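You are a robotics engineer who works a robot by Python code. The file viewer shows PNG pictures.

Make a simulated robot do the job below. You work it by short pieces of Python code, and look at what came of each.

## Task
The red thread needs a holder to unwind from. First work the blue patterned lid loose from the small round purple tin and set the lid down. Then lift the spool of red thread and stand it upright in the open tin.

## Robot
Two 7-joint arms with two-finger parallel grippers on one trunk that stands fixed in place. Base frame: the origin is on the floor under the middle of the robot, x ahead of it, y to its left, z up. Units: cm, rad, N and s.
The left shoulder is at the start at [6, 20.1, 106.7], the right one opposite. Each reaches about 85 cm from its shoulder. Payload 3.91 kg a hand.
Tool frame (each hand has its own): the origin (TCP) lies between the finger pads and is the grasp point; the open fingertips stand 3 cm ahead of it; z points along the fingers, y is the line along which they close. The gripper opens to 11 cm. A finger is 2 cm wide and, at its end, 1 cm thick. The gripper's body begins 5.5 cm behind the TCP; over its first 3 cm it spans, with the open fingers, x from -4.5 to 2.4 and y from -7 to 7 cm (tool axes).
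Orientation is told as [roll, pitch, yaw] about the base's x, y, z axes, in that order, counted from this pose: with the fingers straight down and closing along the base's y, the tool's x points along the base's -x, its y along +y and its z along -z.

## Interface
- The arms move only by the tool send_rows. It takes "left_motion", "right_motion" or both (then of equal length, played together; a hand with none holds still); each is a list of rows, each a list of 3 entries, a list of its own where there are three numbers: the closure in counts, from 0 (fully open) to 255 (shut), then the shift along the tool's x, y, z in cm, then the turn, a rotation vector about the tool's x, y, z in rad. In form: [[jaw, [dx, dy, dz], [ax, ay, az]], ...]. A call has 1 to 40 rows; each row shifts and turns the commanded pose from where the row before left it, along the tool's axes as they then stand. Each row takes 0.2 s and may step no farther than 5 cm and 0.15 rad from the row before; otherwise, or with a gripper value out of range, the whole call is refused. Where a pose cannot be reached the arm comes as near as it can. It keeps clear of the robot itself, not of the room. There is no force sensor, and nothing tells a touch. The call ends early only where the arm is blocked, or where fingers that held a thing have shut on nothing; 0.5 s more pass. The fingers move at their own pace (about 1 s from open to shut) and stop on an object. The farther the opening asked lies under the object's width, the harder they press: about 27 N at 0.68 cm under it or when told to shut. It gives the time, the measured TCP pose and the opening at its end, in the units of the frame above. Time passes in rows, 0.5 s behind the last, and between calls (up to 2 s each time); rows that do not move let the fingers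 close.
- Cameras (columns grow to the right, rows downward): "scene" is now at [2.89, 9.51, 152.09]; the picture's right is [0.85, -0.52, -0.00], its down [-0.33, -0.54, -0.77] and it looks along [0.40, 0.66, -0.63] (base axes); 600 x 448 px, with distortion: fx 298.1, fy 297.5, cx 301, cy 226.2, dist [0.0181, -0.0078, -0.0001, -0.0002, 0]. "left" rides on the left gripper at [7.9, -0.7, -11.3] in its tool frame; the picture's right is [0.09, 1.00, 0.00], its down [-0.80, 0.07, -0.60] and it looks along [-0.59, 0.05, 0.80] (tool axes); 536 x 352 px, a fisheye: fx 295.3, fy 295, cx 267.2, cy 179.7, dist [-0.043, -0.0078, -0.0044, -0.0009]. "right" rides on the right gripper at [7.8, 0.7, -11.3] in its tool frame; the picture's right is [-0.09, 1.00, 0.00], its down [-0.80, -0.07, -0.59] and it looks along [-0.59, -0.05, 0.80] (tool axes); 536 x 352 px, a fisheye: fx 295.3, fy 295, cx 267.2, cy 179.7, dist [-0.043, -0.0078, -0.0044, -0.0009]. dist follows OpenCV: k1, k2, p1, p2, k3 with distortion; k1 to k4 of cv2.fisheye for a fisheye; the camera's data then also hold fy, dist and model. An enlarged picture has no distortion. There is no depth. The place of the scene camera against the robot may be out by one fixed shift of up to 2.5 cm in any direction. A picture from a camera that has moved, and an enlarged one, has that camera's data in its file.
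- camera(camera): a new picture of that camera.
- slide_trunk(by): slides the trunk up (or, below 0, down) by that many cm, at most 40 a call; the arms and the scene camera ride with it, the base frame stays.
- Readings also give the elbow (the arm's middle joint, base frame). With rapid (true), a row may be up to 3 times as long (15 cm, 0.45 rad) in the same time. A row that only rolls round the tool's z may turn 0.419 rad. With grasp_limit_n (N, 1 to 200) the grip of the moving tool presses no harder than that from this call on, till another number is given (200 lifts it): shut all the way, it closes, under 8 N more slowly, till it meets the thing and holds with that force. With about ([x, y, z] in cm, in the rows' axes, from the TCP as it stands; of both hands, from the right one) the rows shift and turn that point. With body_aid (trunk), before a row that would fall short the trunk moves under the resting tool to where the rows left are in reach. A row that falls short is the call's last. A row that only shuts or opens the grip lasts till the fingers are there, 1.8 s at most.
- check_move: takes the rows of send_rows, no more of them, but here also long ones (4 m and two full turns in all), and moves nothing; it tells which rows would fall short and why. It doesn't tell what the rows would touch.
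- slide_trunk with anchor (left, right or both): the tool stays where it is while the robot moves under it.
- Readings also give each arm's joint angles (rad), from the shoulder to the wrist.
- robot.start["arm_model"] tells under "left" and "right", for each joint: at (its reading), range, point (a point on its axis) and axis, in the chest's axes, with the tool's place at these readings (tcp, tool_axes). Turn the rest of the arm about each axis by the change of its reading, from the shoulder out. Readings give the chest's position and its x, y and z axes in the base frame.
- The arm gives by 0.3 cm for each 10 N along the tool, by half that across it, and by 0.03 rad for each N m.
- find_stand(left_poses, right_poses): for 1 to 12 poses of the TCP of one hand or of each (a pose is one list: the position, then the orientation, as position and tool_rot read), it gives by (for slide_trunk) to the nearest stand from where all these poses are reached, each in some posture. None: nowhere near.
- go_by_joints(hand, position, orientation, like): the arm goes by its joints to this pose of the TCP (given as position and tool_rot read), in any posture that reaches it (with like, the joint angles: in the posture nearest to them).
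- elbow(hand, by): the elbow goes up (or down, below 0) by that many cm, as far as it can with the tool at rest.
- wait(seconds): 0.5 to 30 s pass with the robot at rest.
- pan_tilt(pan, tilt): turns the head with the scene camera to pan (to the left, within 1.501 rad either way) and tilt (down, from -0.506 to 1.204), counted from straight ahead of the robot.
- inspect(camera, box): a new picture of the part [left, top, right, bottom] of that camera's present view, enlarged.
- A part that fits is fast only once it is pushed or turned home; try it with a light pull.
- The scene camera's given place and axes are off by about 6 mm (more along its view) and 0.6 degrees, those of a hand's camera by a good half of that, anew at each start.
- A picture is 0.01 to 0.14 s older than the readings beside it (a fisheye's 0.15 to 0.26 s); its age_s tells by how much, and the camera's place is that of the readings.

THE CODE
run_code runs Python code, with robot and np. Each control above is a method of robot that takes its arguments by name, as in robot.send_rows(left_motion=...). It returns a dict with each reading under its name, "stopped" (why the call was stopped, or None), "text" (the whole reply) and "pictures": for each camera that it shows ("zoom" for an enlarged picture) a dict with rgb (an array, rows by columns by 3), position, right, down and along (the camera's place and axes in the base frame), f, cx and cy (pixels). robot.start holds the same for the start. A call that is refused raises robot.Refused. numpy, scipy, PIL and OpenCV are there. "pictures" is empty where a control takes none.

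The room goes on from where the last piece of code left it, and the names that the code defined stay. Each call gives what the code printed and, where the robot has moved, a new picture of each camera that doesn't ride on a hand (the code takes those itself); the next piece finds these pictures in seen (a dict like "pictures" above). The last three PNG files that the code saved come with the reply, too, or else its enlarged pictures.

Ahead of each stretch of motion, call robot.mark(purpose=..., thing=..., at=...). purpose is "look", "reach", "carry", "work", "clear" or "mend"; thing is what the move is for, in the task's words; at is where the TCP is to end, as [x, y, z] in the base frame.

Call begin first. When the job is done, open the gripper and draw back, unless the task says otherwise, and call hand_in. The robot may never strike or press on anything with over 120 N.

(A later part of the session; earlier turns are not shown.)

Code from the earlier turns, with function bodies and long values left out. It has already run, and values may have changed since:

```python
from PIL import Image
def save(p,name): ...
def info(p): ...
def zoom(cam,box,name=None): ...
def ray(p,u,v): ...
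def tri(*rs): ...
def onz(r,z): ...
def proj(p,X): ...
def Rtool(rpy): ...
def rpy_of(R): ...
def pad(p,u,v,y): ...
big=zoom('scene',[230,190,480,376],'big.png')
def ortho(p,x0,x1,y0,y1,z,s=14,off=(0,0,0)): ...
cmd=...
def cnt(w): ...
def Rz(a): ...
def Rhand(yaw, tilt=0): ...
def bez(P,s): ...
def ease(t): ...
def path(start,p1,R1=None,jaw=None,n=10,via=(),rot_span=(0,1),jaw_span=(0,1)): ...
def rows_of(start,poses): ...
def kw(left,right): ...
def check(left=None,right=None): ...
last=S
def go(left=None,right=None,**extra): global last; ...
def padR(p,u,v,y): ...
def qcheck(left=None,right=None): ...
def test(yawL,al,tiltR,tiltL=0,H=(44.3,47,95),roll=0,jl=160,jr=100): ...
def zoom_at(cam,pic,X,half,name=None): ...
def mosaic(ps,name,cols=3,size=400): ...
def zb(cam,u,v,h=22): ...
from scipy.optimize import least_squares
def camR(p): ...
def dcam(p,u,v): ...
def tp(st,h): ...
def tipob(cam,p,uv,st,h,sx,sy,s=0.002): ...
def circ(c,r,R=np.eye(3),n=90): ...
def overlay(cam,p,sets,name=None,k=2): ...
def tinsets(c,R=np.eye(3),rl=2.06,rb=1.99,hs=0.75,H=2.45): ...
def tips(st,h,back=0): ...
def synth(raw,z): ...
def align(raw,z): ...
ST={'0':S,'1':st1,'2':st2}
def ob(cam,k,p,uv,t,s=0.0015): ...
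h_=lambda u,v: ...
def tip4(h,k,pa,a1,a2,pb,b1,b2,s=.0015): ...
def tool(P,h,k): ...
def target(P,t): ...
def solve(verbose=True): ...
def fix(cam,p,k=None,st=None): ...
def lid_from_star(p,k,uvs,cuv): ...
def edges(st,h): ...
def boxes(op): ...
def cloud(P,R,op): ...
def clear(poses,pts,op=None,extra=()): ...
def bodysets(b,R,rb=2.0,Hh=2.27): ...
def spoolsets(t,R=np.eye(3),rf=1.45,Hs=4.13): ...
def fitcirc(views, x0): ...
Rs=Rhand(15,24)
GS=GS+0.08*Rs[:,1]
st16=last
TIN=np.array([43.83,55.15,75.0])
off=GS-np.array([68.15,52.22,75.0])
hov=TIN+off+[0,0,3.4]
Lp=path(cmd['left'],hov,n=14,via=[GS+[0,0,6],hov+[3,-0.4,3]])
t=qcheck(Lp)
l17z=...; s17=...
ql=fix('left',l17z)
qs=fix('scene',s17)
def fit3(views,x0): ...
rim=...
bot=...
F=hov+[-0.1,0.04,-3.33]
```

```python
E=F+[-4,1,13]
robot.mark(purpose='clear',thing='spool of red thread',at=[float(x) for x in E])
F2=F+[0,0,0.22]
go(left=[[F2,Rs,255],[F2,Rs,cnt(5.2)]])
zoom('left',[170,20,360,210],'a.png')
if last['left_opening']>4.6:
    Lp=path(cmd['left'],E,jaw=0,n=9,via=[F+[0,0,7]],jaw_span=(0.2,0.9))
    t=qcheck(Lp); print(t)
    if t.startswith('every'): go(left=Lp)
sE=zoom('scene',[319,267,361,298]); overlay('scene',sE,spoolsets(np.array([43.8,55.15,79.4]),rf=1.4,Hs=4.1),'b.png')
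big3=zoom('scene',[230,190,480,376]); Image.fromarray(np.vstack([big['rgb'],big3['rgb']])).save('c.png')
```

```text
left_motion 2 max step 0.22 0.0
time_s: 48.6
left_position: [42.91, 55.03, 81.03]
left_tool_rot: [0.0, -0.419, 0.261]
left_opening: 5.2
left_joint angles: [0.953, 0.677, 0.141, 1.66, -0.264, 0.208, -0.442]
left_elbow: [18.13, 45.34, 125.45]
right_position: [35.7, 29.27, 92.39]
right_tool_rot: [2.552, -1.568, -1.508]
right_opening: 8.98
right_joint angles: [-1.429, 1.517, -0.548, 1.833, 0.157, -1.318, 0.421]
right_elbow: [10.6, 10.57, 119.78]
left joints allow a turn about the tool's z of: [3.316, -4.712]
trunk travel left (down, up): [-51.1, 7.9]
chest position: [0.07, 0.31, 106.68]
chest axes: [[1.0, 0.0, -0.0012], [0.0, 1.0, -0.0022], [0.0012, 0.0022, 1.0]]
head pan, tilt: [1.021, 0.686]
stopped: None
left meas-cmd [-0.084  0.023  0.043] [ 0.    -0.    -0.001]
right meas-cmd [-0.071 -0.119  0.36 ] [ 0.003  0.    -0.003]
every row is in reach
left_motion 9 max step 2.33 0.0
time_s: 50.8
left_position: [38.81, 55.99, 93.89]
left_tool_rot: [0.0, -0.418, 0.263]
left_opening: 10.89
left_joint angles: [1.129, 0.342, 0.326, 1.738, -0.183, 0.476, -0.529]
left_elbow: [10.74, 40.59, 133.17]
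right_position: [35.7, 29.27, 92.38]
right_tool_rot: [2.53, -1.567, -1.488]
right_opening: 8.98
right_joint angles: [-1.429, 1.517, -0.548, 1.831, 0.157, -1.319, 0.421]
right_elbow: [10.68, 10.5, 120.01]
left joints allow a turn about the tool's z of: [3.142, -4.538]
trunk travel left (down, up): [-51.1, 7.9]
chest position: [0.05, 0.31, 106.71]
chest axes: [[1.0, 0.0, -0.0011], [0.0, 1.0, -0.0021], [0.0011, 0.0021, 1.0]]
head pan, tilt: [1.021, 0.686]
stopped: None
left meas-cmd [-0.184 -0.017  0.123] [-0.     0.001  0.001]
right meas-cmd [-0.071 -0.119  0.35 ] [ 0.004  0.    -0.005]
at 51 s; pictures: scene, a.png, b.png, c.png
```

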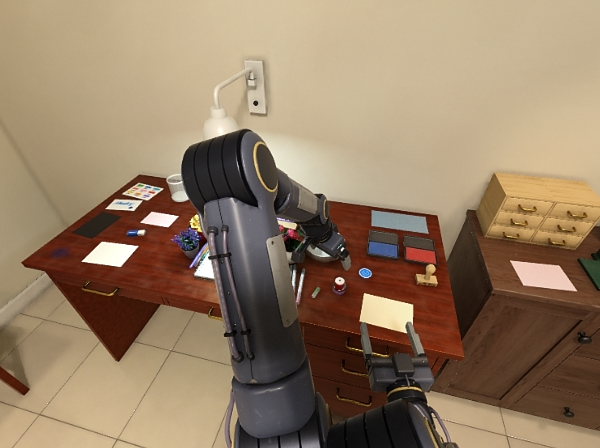

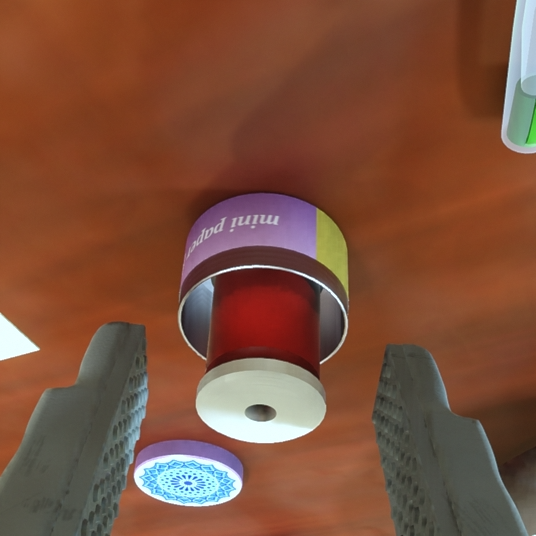

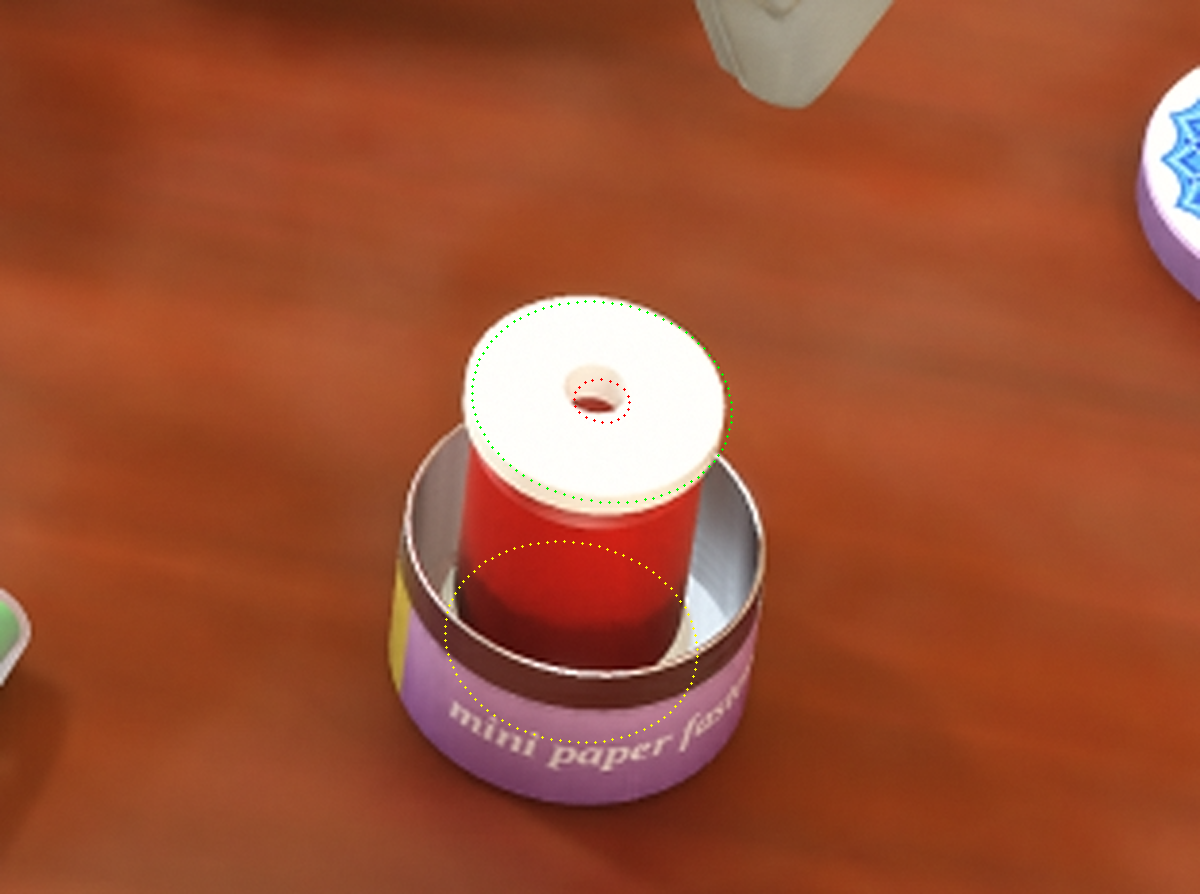

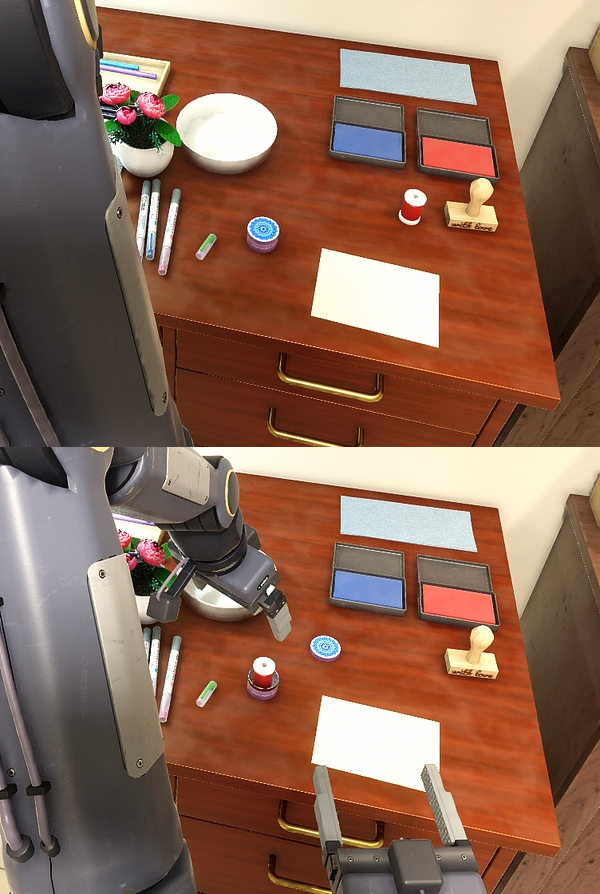

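Request:
hand_in()

```text
Handed in.
```

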